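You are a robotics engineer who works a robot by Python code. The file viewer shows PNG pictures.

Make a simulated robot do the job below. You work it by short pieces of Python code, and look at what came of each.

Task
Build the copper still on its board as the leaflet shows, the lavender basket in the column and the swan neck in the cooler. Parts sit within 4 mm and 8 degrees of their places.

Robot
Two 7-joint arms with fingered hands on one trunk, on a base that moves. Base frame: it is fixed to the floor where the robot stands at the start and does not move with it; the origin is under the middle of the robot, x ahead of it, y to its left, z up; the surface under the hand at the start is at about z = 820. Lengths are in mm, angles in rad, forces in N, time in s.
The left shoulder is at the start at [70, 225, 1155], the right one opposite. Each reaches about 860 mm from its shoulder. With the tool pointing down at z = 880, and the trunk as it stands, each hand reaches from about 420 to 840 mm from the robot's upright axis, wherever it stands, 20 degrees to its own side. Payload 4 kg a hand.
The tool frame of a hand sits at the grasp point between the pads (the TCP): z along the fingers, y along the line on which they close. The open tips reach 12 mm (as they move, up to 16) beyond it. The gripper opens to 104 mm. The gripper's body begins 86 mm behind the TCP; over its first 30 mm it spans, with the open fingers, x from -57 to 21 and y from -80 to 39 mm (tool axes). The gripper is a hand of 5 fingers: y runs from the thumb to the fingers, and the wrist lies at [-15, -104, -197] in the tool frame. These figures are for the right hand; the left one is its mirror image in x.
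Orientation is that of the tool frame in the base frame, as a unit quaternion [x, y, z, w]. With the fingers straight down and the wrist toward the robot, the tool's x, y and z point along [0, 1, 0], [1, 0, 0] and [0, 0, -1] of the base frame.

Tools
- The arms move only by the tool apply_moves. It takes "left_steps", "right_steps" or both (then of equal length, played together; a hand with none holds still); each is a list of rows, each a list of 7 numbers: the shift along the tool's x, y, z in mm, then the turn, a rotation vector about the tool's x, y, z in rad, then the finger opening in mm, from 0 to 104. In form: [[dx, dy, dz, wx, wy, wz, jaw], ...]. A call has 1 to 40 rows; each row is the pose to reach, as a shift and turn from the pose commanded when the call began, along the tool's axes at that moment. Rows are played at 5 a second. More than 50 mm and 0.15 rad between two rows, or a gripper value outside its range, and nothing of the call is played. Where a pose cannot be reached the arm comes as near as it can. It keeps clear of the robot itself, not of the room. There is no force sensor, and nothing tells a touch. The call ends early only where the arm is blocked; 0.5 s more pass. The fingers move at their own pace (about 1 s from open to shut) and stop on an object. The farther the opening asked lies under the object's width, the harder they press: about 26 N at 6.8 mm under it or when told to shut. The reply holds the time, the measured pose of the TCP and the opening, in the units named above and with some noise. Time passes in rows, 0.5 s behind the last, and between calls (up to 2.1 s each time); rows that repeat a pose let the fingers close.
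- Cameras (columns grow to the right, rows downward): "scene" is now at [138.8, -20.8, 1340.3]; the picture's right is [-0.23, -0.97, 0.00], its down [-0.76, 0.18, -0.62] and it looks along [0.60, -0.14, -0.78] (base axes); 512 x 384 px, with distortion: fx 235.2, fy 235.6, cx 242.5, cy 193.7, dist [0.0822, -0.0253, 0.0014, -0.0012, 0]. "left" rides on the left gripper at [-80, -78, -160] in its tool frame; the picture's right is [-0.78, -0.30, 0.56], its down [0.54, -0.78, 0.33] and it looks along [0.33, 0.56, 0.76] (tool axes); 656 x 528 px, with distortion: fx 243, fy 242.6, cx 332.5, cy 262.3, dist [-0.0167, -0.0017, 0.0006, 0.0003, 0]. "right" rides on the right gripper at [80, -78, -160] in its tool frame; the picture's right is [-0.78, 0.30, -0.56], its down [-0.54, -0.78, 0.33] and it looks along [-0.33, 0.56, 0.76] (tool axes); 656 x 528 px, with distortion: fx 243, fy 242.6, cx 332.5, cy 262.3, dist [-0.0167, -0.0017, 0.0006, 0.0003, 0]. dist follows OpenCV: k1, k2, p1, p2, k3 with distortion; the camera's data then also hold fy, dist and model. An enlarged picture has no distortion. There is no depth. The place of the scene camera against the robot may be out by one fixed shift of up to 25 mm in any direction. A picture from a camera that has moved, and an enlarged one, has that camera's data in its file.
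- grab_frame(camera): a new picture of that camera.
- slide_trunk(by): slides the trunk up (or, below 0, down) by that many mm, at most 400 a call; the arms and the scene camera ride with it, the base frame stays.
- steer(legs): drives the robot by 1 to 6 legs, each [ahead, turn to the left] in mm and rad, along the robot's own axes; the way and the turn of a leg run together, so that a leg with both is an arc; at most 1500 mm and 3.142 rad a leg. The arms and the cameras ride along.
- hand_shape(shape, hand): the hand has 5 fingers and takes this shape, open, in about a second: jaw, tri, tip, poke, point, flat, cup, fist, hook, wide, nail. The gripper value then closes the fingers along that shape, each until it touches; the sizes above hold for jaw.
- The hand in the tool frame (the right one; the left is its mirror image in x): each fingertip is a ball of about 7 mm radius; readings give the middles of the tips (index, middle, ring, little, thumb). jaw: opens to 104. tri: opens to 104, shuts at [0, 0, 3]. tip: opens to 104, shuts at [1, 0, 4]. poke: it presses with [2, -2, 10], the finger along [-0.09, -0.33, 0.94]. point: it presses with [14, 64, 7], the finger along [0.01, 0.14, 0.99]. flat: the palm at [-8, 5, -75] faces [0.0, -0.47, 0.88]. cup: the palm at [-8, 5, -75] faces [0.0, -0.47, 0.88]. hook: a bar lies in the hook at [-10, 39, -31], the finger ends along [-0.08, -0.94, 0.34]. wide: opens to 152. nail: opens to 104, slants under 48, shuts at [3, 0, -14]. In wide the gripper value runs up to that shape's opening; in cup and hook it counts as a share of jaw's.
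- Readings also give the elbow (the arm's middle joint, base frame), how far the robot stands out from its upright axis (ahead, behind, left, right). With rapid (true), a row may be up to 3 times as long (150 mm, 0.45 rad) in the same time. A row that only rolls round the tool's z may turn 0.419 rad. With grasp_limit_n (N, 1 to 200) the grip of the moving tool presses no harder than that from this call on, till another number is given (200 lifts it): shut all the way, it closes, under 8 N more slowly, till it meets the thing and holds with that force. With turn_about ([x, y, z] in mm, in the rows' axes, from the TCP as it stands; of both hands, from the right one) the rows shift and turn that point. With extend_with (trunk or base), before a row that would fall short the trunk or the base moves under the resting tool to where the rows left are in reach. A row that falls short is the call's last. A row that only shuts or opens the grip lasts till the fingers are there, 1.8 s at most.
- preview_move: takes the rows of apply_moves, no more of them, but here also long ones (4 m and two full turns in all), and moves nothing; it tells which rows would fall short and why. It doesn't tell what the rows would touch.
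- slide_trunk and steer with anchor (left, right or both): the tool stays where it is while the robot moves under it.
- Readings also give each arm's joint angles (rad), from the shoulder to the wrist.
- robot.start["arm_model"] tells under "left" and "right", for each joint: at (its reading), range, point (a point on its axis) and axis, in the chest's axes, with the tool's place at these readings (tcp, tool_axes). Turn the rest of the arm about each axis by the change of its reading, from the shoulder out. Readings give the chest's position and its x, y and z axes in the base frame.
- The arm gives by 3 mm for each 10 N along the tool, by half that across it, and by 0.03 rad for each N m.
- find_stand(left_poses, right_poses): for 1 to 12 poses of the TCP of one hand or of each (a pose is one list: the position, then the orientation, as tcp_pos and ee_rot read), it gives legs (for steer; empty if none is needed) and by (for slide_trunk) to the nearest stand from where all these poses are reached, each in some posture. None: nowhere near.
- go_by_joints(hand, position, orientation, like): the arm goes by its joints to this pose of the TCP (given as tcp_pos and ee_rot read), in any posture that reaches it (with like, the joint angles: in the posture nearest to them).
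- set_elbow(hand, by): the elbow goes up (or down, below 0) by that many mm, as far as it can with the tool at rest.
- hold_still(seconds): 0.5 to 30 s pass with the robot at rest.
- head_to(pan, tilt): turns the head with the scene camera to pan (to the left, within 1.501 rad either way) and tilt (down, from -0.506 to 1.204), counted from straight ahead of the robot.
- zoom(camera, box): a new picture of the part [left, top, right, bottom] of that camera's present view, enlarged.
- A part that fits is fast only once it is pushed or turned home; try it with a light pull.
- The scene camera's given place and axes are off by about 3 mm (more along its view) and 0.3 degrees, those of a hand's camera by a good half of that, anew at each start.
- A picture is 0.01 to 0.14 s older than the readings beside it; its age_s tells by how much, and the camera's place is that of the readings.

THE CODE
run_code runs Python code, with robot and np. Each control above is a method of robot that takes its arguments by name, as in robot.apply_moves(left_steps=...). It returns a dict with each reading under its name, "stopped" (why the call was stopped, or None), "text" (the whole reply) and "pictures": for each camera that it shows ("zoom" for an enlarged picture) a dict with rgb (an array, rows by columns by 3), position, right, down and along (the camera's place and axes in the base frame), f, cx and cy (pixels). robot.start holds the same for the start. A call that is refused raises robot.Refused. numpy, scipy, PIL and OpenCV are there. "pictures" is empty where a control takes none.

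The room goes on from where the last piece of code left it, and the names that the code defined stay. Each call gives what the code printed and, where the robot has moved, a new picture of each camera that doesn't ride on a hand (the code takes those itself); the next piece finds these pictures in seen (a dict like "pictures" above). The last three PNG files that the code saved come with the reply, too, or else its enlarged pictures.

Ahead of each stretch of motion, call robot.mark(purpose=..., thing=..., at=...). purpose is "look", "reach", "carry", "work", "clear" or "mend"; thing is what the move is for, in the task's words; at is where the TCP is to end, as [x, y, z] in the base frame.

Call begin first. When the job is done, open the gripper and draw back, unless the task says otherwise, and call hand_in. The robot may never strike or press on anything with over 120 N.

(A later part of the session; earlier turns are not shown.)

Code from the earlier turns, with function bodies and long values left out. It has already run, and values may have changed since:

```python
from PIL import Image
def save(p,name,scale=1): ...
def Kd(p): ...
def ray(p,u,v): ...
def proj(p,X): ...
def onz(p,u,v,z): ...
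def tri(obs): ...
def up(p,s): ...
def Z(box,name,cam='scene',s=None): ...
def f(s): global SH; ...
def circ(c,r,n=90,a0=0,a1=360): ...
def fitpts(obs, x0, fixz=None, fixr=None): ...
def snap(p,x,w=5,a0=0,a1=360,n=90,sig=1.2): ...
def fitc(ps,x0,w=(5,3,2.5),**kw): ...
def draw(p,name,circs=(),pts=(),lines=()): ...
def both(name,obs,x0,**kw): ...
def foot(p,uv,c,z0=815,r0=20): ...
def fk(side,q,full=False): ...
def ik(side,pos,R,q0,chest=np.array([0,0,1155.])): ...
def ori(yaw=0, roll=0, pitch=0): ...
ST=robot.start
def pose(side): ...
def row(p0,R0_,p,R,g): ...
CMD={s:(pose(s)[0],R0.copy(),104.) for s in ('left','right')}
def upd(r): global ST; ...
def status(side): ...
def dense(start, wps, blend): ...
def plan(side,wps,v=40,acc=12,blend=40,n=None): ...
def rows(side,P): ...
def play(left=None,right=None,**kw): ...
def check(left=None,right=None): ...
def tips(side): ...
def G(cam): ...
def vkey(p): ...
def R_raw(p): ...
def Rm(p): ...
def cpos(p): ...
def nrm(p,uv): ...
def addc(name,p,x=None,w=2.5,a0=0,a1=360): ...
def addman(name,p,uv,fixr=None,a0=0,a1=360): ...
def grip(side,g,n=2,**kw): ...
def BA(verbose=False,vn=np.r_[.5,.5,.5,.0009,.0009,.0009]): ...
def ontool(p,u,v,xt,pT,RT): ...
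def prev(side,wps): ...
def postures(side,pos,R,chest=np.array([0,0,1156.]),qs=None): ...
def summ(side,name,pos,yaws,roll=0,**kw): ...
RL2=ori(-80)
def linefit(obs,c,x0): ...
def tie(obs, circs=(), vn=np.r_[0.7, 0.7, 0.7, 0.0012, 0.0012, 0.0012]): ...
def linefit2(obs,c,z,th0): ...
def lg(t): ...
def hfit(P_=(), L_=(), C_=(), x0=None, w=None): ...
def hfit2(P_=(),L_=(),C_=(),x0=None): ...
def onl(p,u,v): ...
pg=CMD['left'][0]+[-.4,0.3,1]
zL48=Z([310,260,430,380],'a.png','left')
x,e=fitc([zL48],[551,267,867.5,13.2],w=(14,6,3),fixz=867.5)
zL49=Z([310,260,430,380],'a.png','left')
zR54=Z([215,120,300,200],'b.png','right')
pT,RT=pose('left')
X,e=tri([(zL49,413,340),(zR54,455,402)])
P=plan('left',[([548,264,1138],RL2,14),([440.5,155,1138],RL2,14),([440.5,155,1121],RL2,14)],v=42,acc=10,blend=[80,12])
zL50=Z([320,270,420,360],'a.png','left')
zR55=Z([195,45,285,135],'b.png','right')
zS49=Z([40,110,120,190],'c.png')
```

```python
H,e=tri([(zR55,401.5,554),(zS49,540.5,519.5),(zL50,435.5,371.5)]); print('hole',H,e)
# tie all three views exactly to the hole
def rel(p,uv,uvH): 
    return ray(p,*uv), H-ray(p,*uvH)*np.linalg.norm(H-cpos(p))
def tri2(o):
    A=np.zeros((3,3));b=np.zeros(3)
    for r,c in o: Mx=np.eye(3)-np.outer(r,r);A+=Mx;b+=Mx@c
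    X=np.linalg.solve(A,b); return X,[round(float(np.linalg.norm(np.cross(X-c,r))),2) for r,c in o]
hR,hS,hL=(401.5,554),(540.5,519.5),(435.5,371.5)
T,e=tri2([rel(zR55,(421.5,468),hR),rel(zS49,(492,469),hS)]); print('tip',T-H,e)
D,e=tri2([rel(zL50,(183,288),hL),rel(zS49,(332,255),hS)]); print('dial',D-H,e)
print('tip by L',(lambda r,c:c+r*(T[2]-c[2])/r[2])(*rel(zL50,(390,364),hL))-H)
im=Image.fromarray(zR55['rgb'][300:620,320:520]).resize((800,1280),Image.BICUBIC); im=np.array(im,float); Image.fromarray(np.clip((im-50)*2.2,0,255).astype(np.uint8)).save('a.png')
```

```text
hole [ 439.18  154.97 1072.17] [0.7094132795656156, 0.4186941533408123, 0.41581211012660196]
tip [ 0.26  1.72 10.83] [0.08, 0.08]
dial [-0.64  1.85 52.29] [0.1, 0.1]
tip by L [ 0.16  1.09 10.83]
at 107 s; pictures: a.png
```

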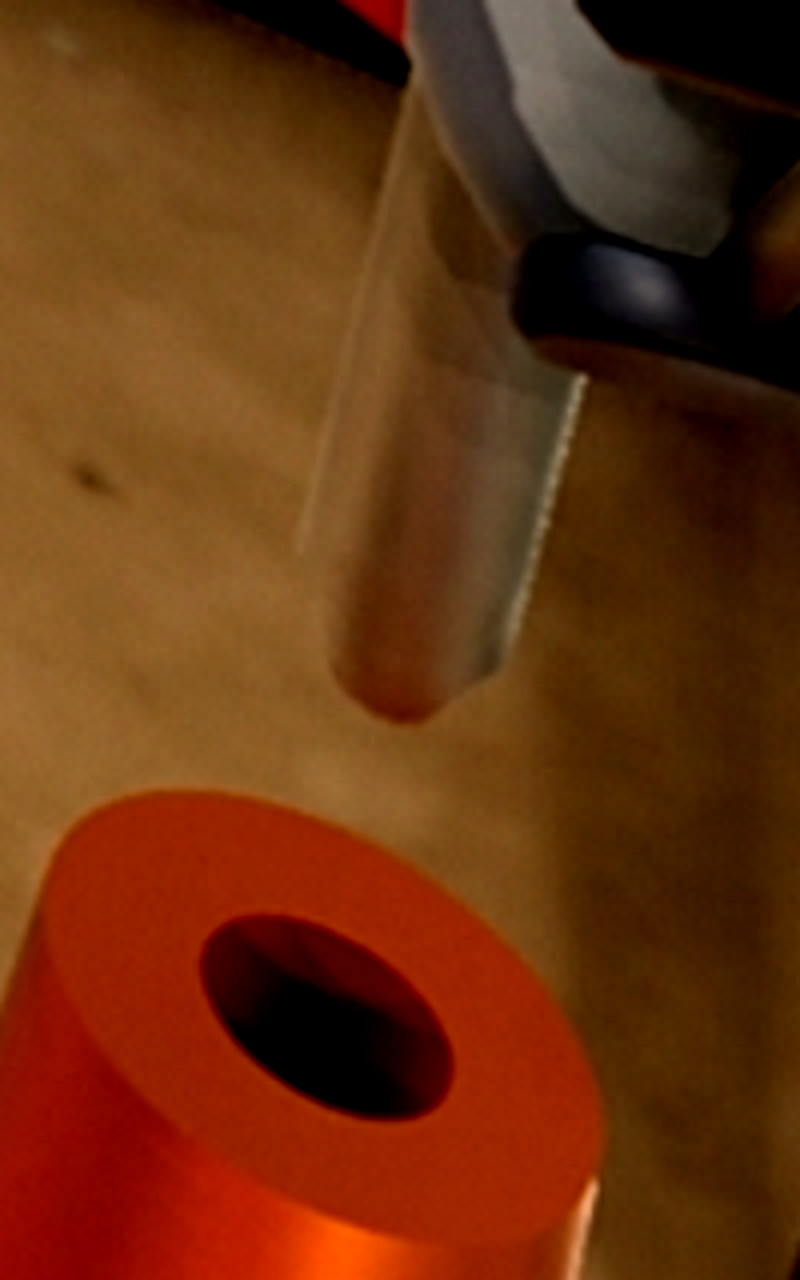

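```python
P=plan('left',[([440.4,153.3,1118],RL2,14),([440.4,153.3,1113],RL2,14)],v=4,acc=3,blend=2)
play(left=P)
zL51=Z([320,270,420,360],'a.png','left'); zR56=Z([195,45,285,135],'b.png','right'); zS50=Z([40,110,120,190],'c.png')
```

```text
left t 108.4 tcp [ 439.9  153.6 1113.3] err [-0.5  0.3  0.3] rot err deg [0.11 0.01 0.1 ] gap 21.6 elbow [302.3, 450.5, 1107.1] chest [-0.5, 0.5, 1162.0]
["left joints allow a turn about the tool's z of: [2.618, -3.665]"]
at 108 s; pictures: scene, a.png, b.png, c.png
```

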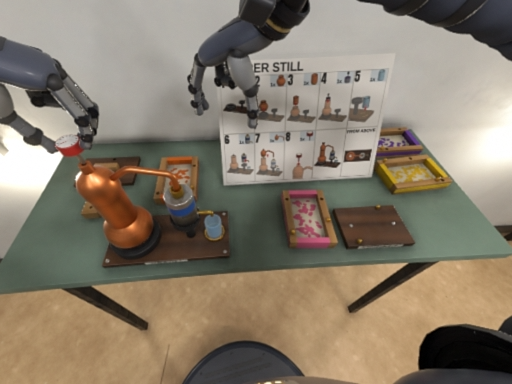

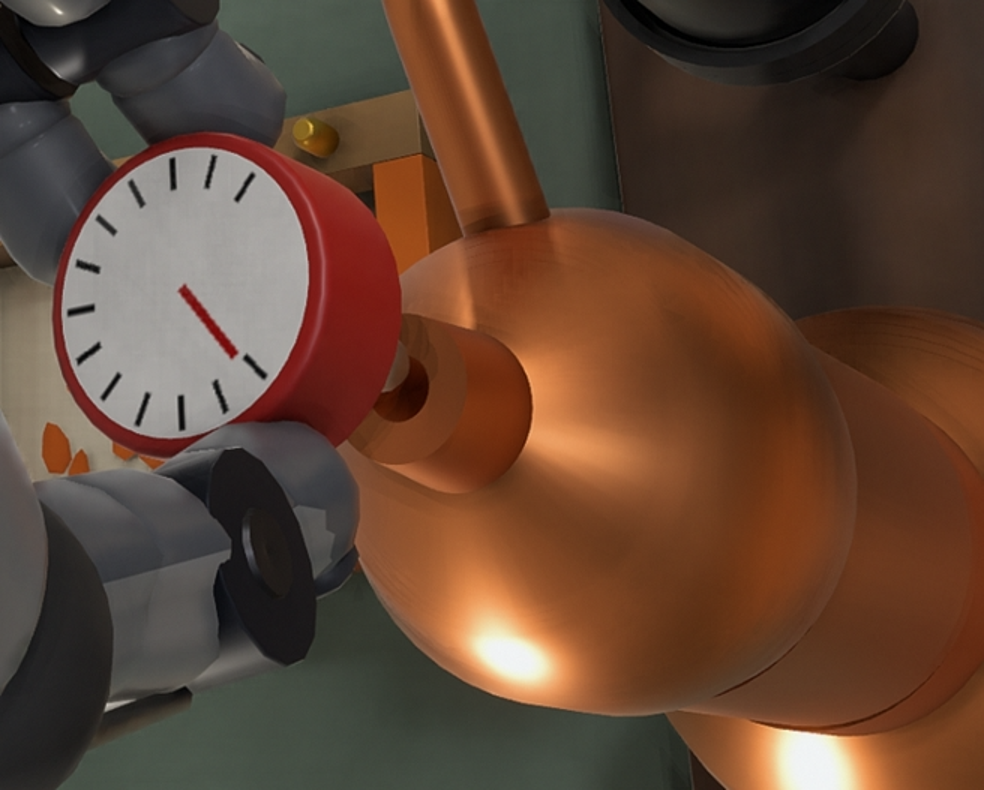

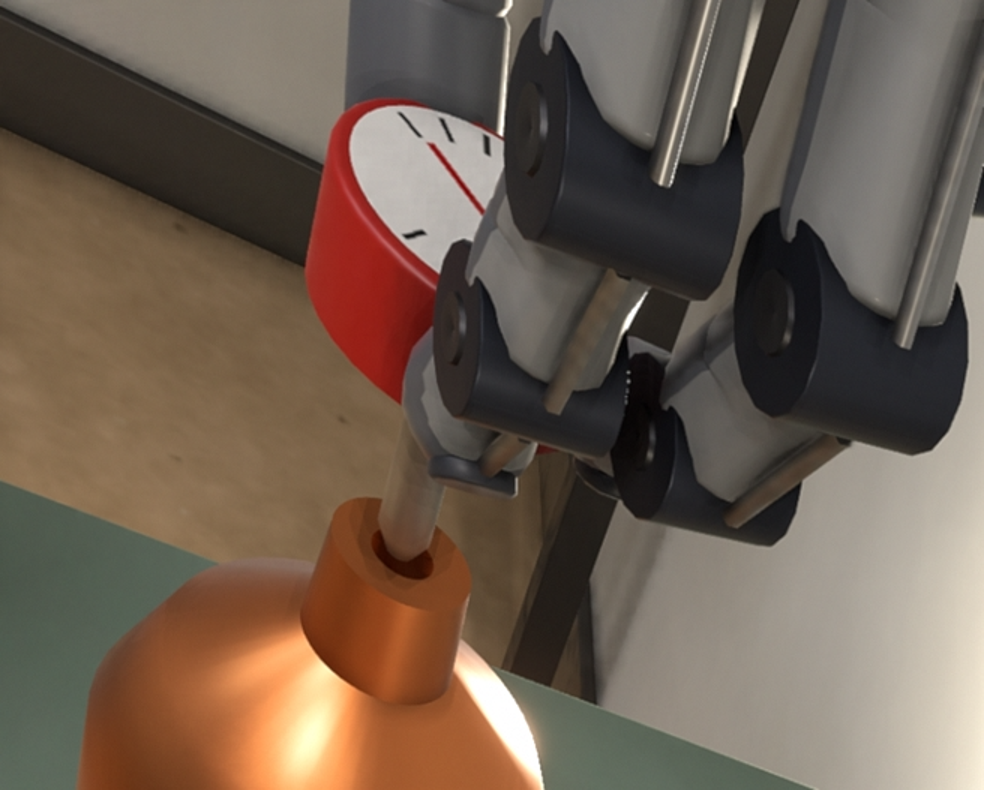

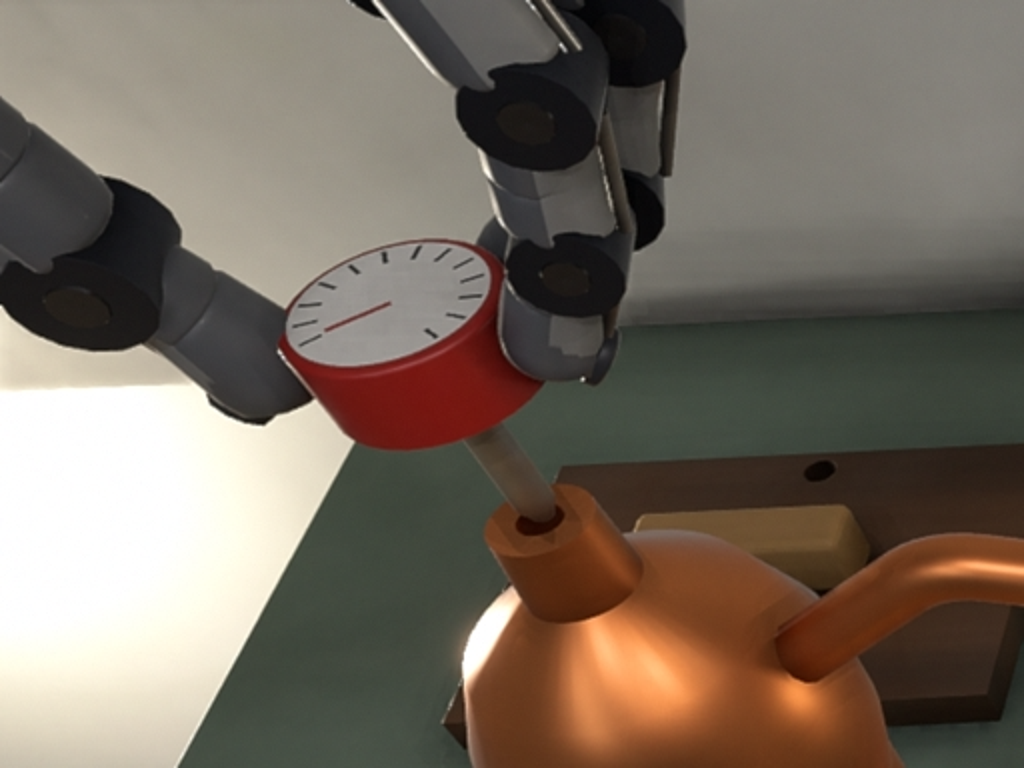

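```python
hR,hS,hL=(402,554),(540.5,519.5),(400,389)
T,e=tri2([rel(zR56,(404.5,549),hR),rel(zS50,(542,509),hS)]); print('tip',T-H,e)
D,e=tri2([rel(zL51,(183,288),hL),rel(zS50,(390,304),hS)]); print('dial',D-H,e)
print('tip by L',(lambda r,c:c+r*(T[2]-c[2])/r[2])(*rel(zL51,(391,365),hL))-H)
```

```text
tip [-0.36 -1.43  2.16] [0.14, 0.14]
dial [-1.48 -1.36 43.86] [0.16, 0.16]
tip by L [-0.57 -2.08  2.16]
at 108 s; pictures: none, as the robot has not moved
```

```python
play(left=[(np.array([441.0,154.9,1112.3]),RL2,14)]*2)
zL52=Z([320,270,420,360],'a.png','left'); zR57=Z([195,45,285,135],'b.png','right'); zS51=Z([40,110,120,190],'c.png')
```

```text
left t 108.9 tcp [ 441.7  155.7 1113.6] err [0.7 0.8 1.3] rot err deg [0.1  0.12 0.21] gap 21.6 elbow [302.3, 450.5, 1107.1] chest [-0.4, 0.4, 1162.0]
["left joints allow a turn about the tool's z of: [2.618, -3.665]"]
at 109 s; pictures: scene, a.png, b.png, c.png
```

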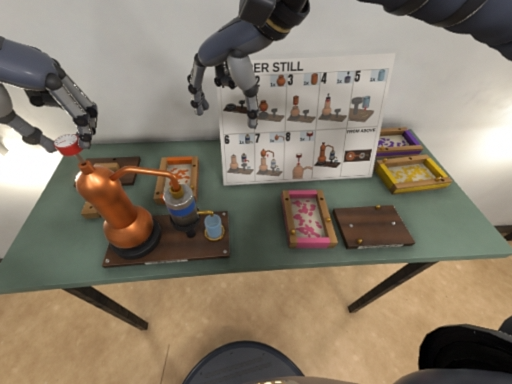

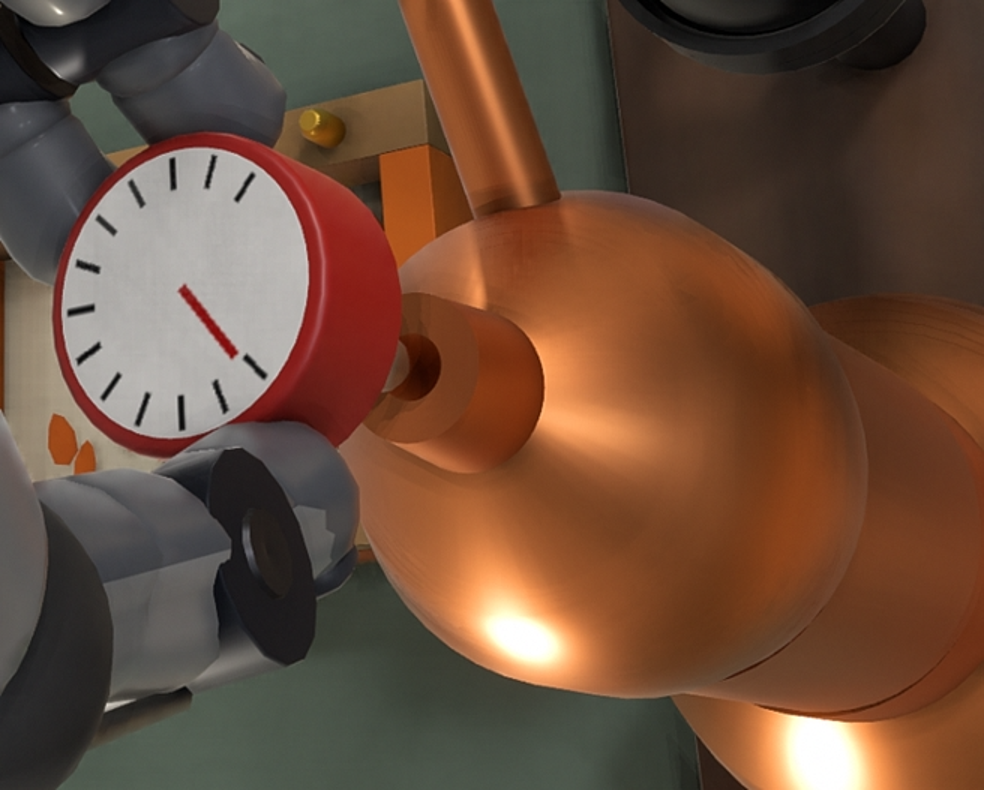

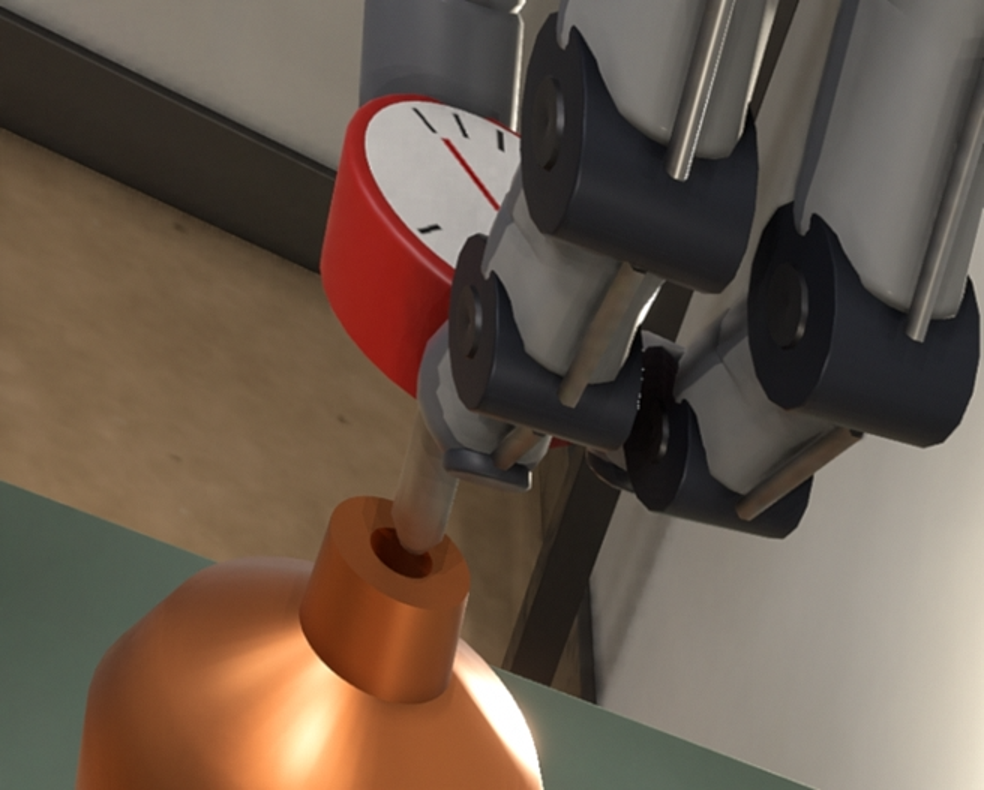

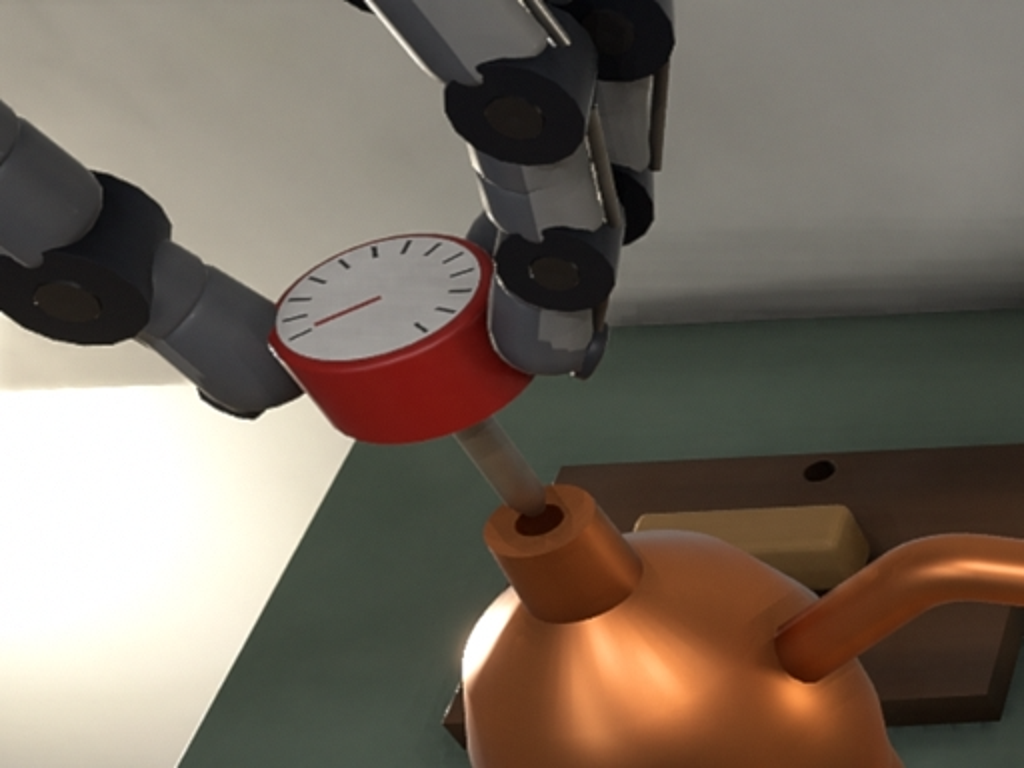

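```python
hR,hS,hL=(401,552),(539.5,519.5),(411,368)
T,e=tri2([rel(zR57,(418.5,542),hR),rel(zS51,(532,504),hS)]); print('tip',T-H,e)
P=plan('left',[([440.3,154.4,1111],RL2,14),([440.3,154.4,1103],RL2,14)],v=3.5,acc=3,blend=1)
play(left=P)
zL53=Z([320,270,420,360],'a.png','left'); zR58=Z([195,45,285,135],'b.png','right'); zS52=Z([40,110,120,190],'c.png')
```

```text
tip [1.77 0.5  1.72] [0.06, 0.06]
left t 110.2 tcp [ 441.1  155.5 1102.9] err [ 0.8  1.1 -0.1] rot err deg [0.22 0.13 0.21] gap 21.5 elbow [301.2, 456.8, 1103.5] chest [-0.4, 0.3, 1162.0]
["left joints allow a turn about the tool's z of: [2.618, -3.665]"]
at 110 s; pictures: scene, a.png, b.png, c.png
```

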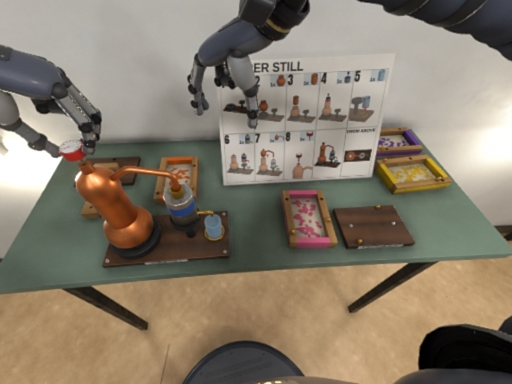

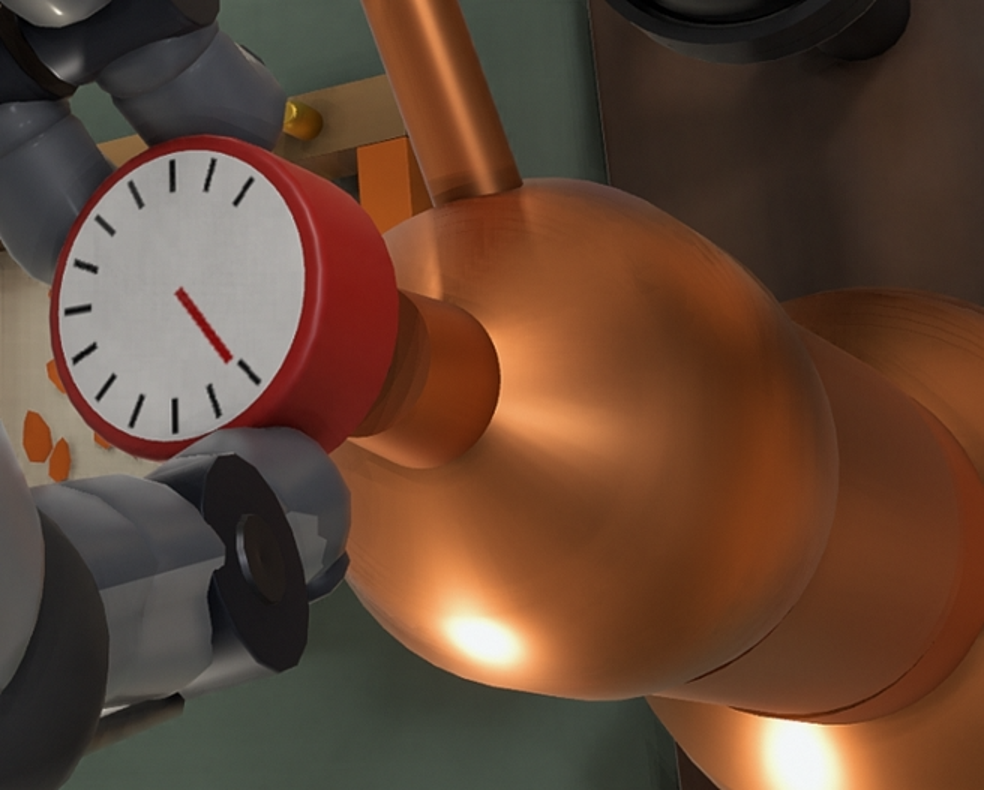

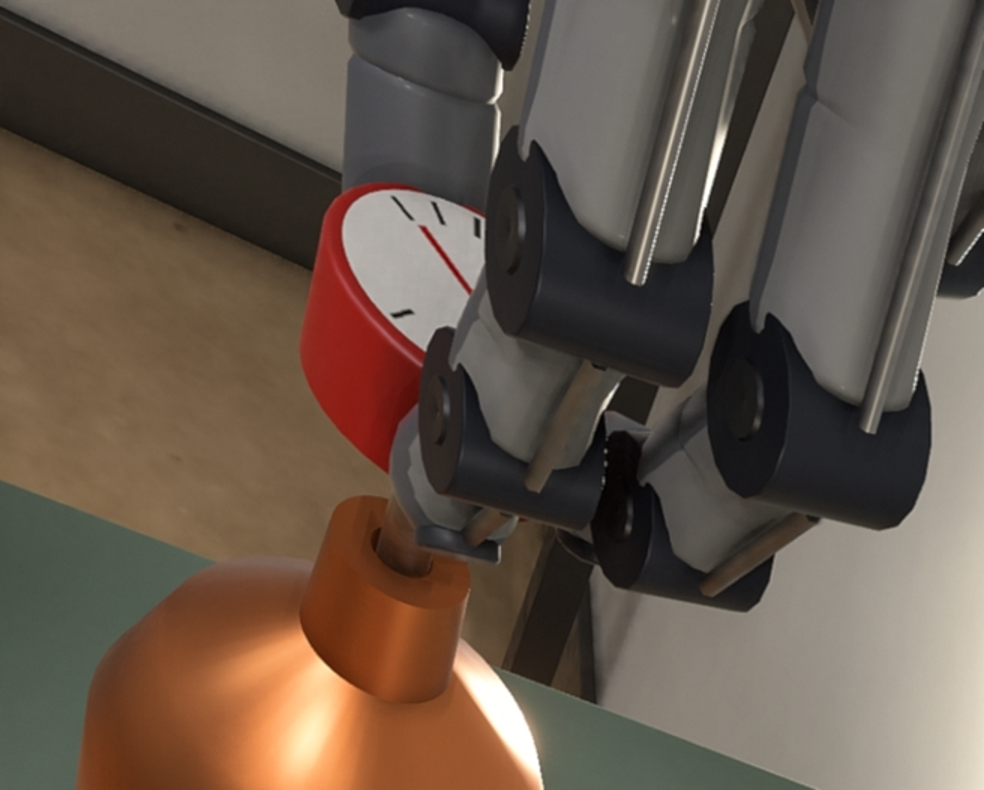

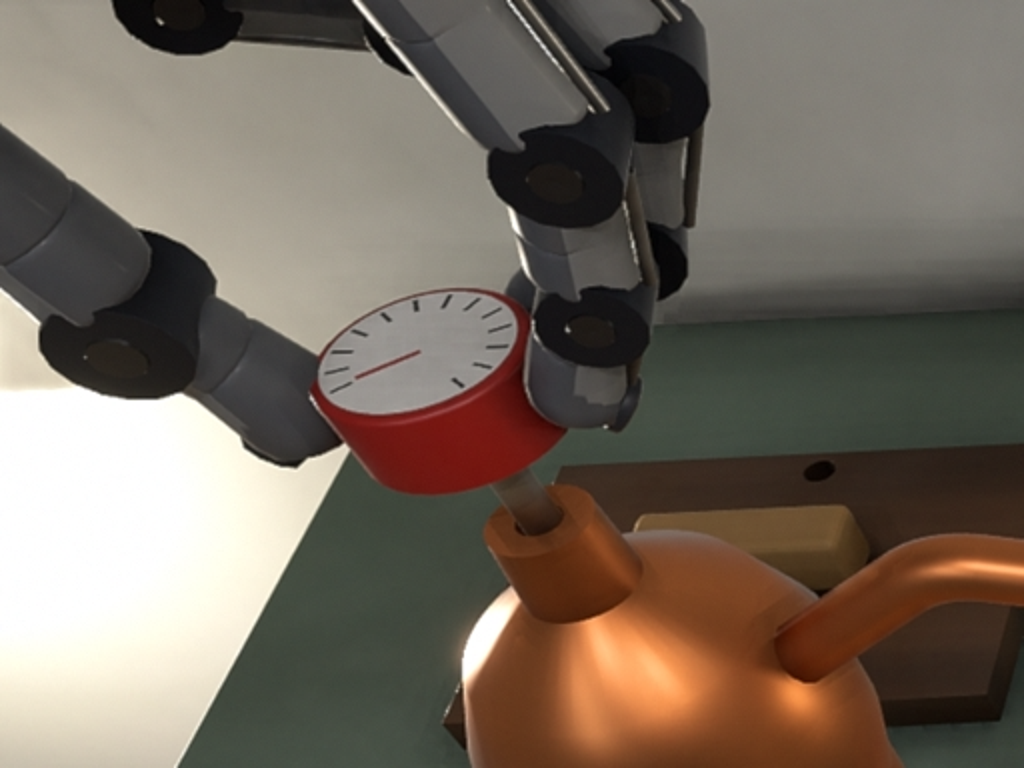

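```python
P=plan('left',[([440.2,154.4,1082],RL2,14)],v=5,acc=3)
play(left=P)
zL54=Z([320,270,420,360],'a.png','left'); zR59=Z([195,60,285,150],'b.png','right'); zS53=Z([40,110,120,190],'c.png')
```

```text
left t 111.9 tcp [ 440.   154.4 1083.9] err [-0.2  0.   1.9] rot err deg [0.11 0.01 0.21] gap 22.2 elbow [293.9, 456.8, 1093.6] chest [-0.6, 0.3, 1162.1]
["left joints allow a turn about the tool's z of: [2.618, -3.665]"]
at 112 s; pictures: scene, a.png, b.png, c.png
```

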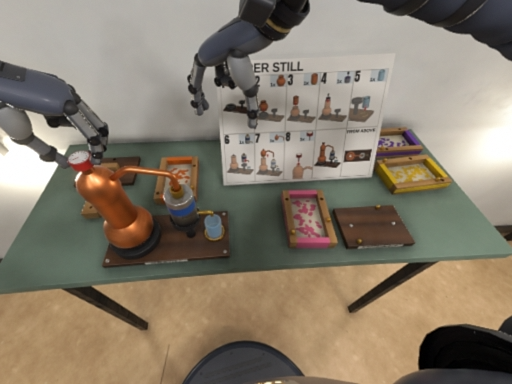

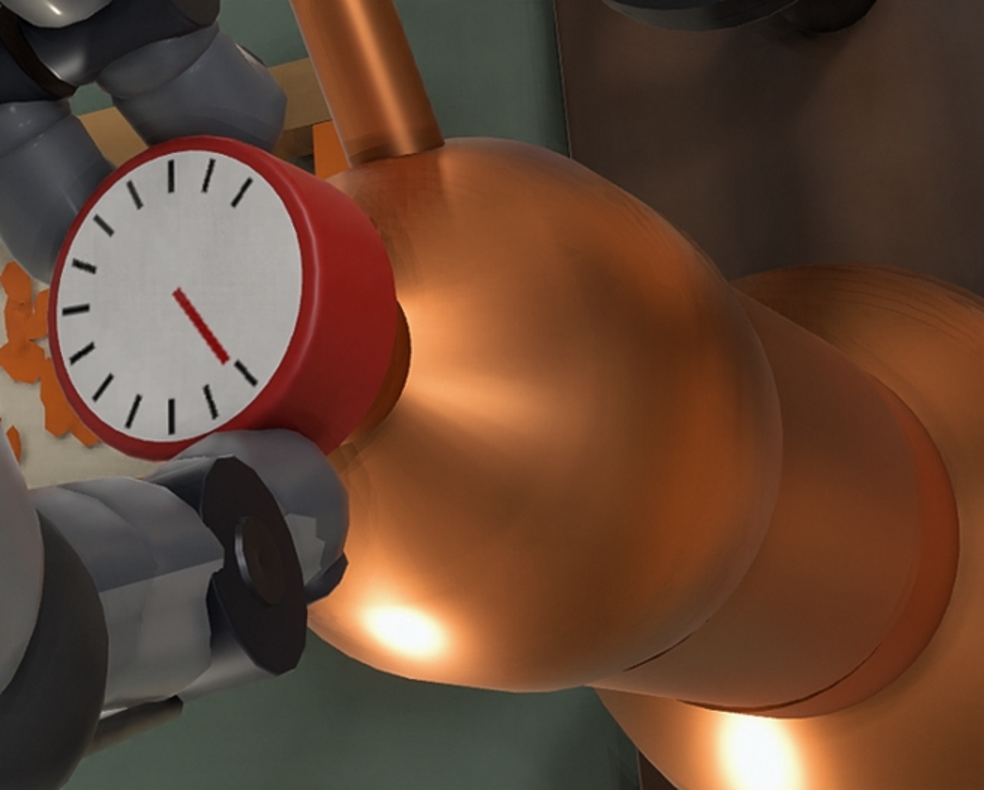

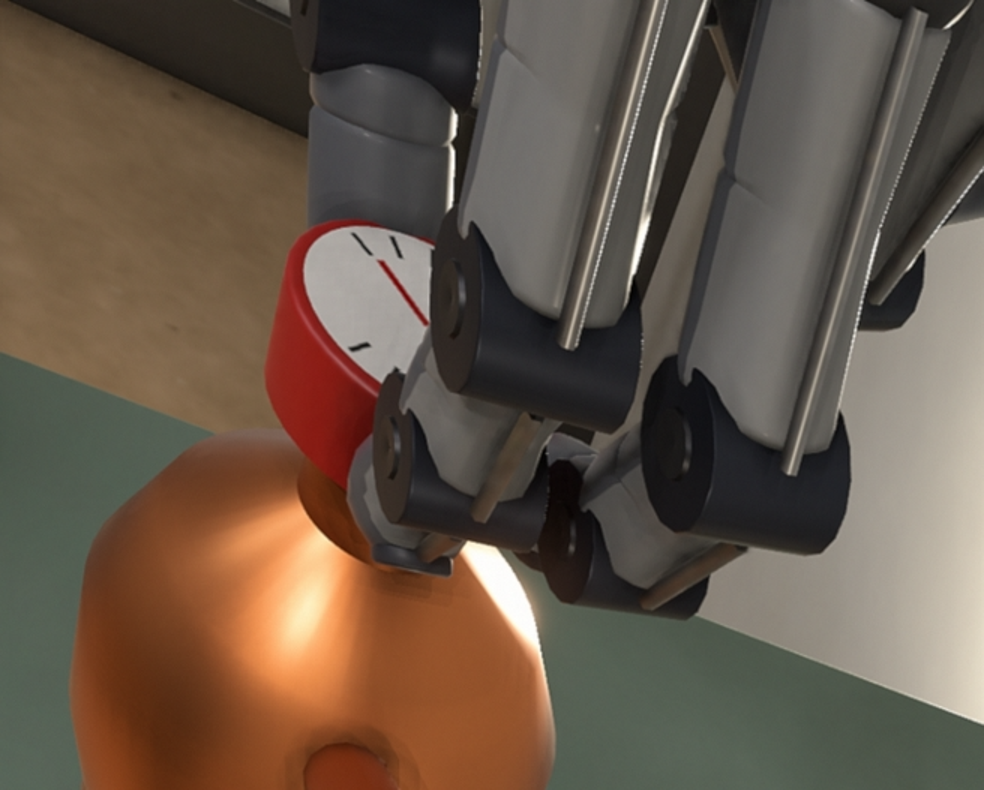

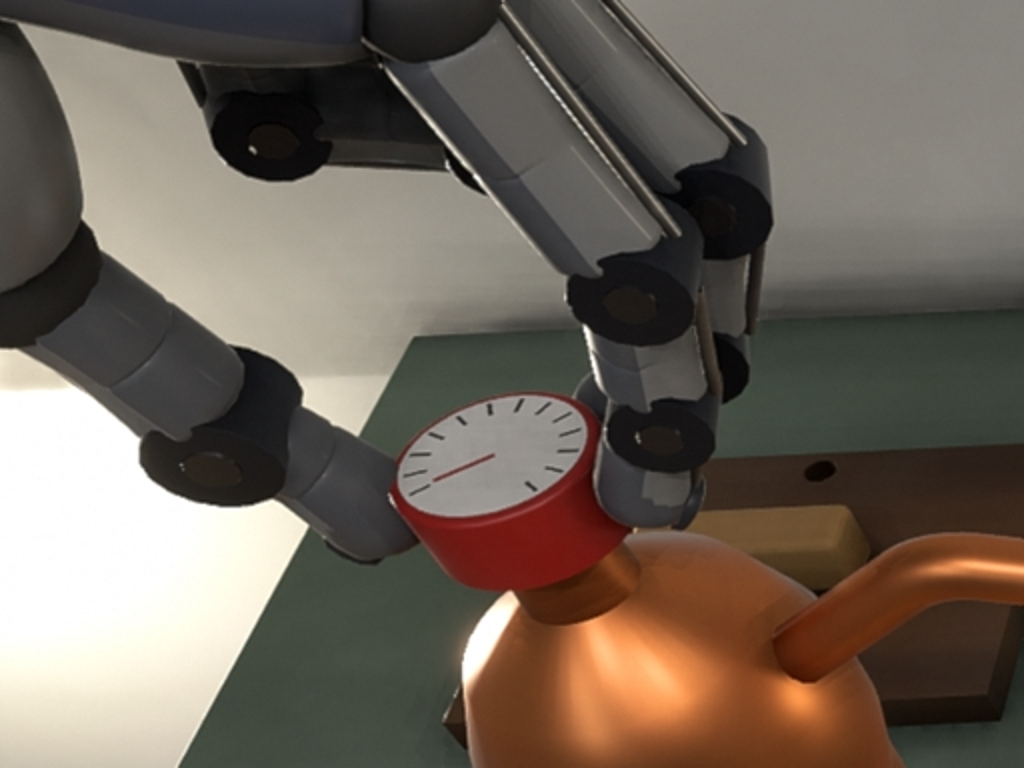

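```python
r_,c_=rel(zS53,(494,455),(540.5,519.5)); s_=((H-c_)[:2]@r_[:2])/(r_[:2]@r_[:2]); print('dial above hole',c_+r_*s_-H)
robot.mark(purpose='clear',thing='thermometer',at=[490,300,1130])
p0=np.array([440.2,154.4,1083.3])
play(left=[(p0,RL2,34),(p0,RL2,50)],grasp_limit_n=200)
P=plan('left',[([440.2,154.4,1135],RL2,54),([490,300,1135],RL2,80)],v=36,acc=10,blend=22)
check(left=P); play(left=P)
zL55=Z([330,0,520,230],'a.png','left'); zR60=Z([140,70,280,350],'b.png','right'); zS54=Z([50,130,250,280],'c.png')
```

```text
dial above hole [-0.02  0.04 13.71]
left t 113.6 tcp [ 440.2  155.2 1083.8] err [0.  0.8 0.5] rot err deg [0.1  0.12 0.21] gap 49.7 elbow [293.9, 456.8, 1093.6] chest [-0.4, 0.3, 1162.0]
["left joints allow a turn about the tool's z of: [2.618, -3.665]"]
every row is in reach
left fingertips at the last pose, as now bent (base frame): [[486.0, 267.0, 1131.0], [504.0, 271.0, 1132.0], [513.0, 310.0, 1192.0], [524.0, 315.0, 1198.0], [484.0, 333.0, 1132.0]]
left t 116.0 tcp [ 489.1  301.7 1135. ] err [-0.9  1.7  0. ] rot err deg [-0.12  0.1   0.21] gap 78.6 elbow [263.8, 490.5, 1131.1] chest [-0.7, 0.1, 1159.9]
["left joints allow a turn about the tool's z of: [1.396, -4.014]"]
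at 116 s; pictures: scene, a.png, b.png, c.png
```

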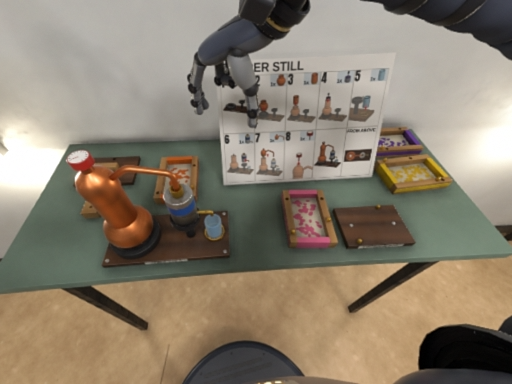

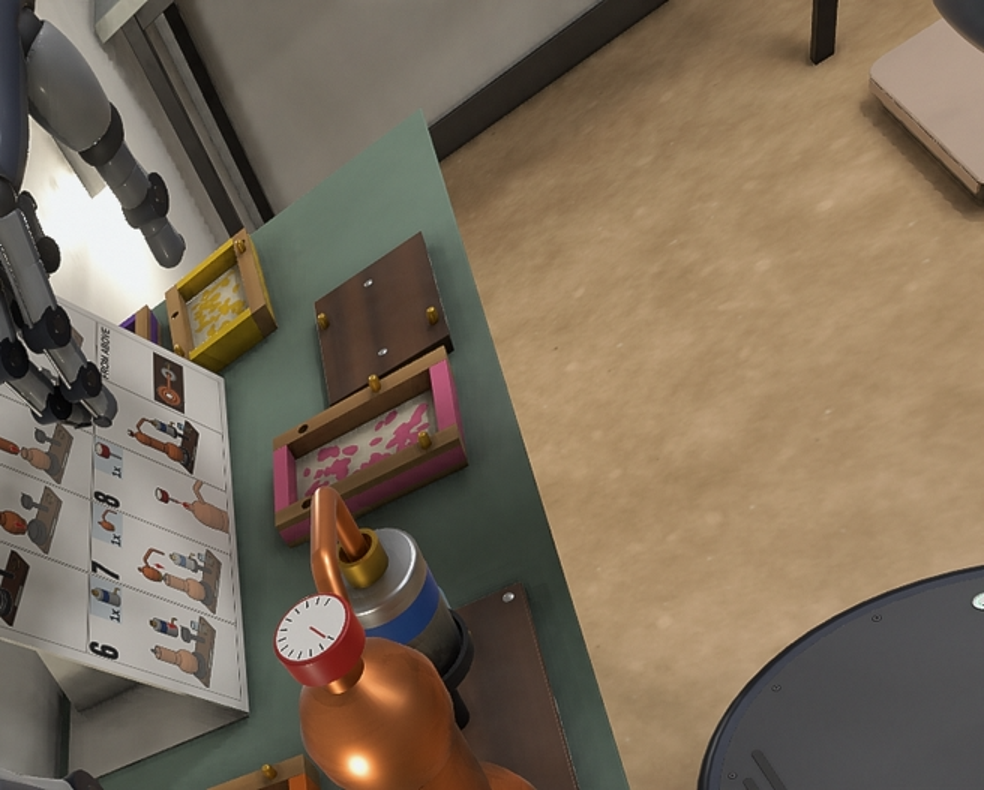

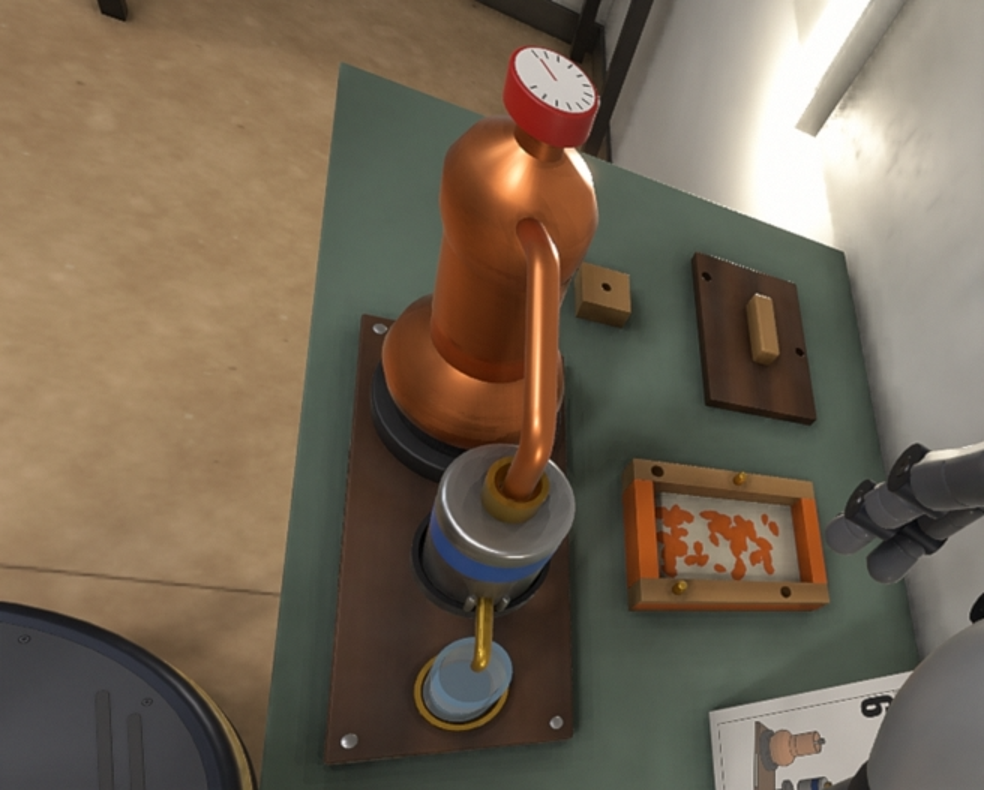

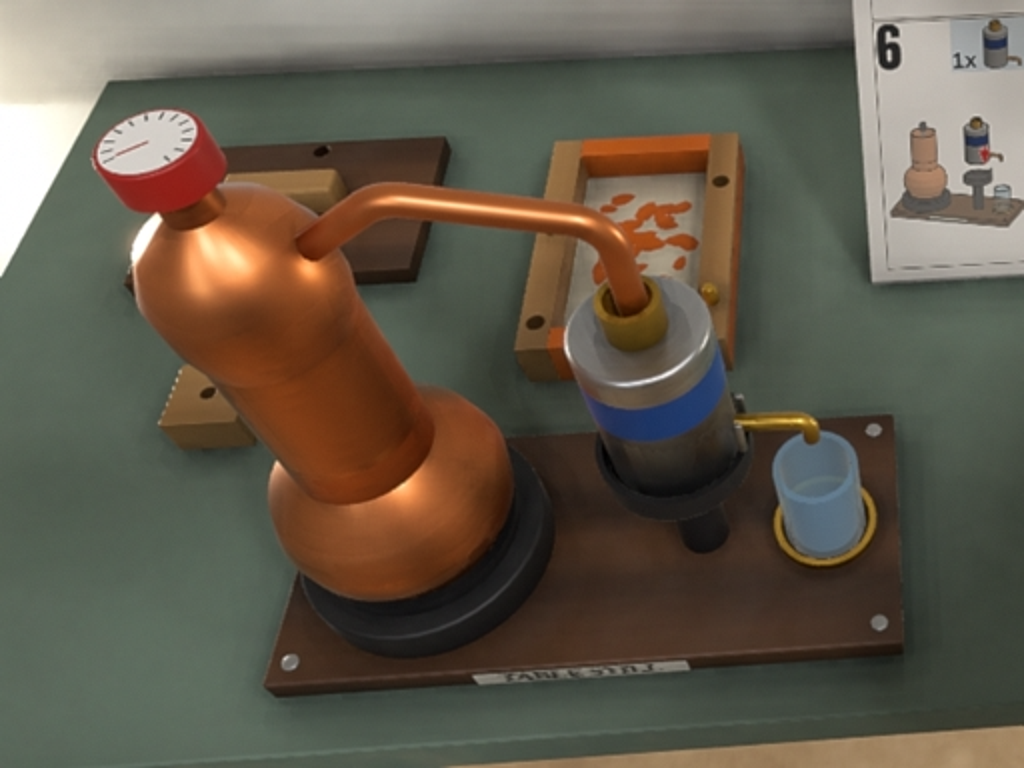

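```python
fL1=Z([365,140,480,260],'a.png','left'); fR1=Z([195,70,265,140],'b.png','right'); fS1=Z([55,135,125,205],'c.png')
fL2=Z([380,140,540,330],None,'left'); fR2=Z([150,160,250,260],None,'right'); fS2=Z([95,185,185,275],None); fR3=Z([140,215,260,350],None,'right'); fS3=Z([150,160,245,265],None)
```

```text
at 116 s; pictures: a.png, b.png, c.png
```

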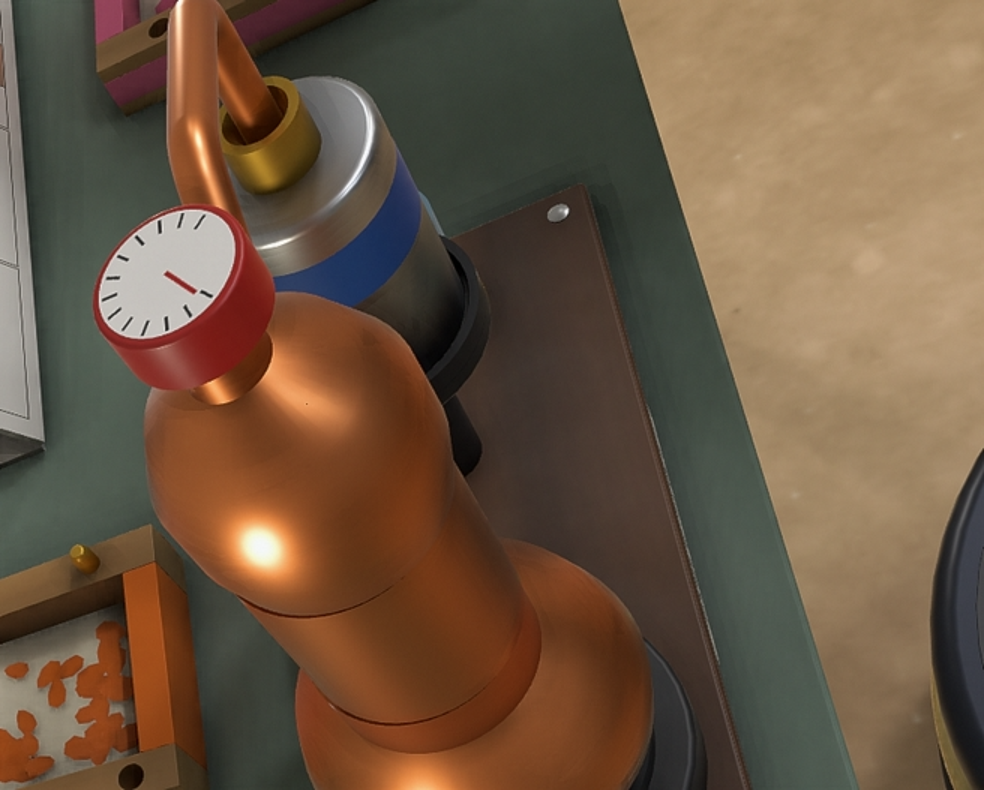

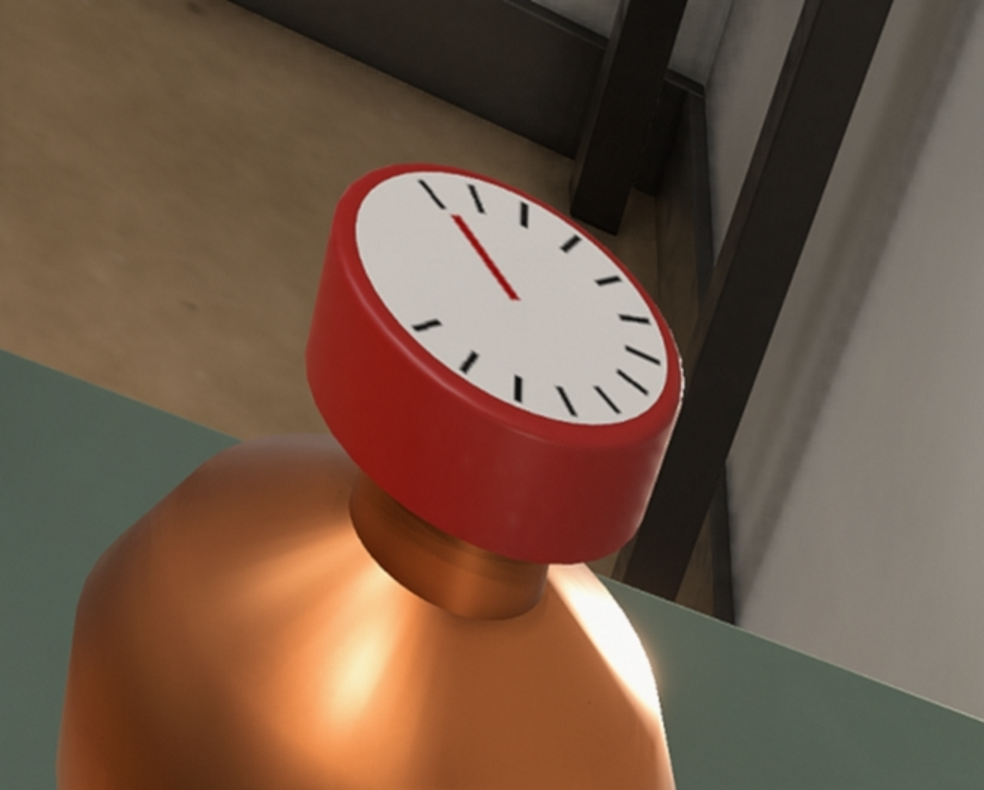

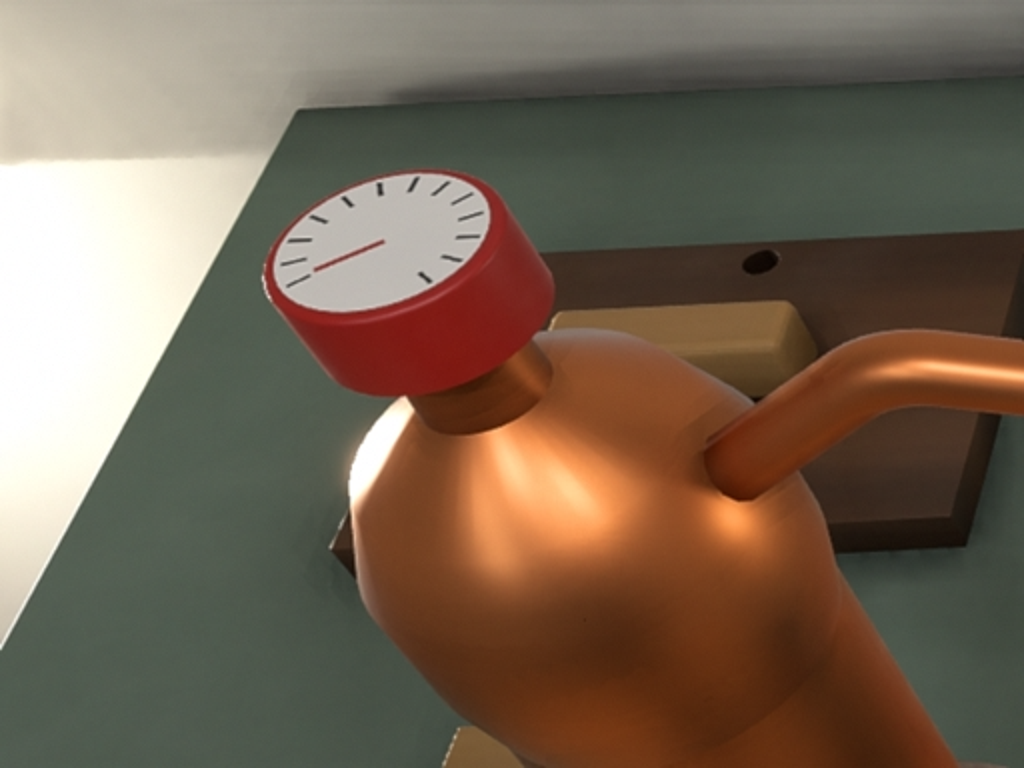

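```python
save(fL2,'a.png');save(fR2,'b.png');save(fS2,'c.png')
```

```text
at 116 s; pictures: a.png, b.png, c.png
```

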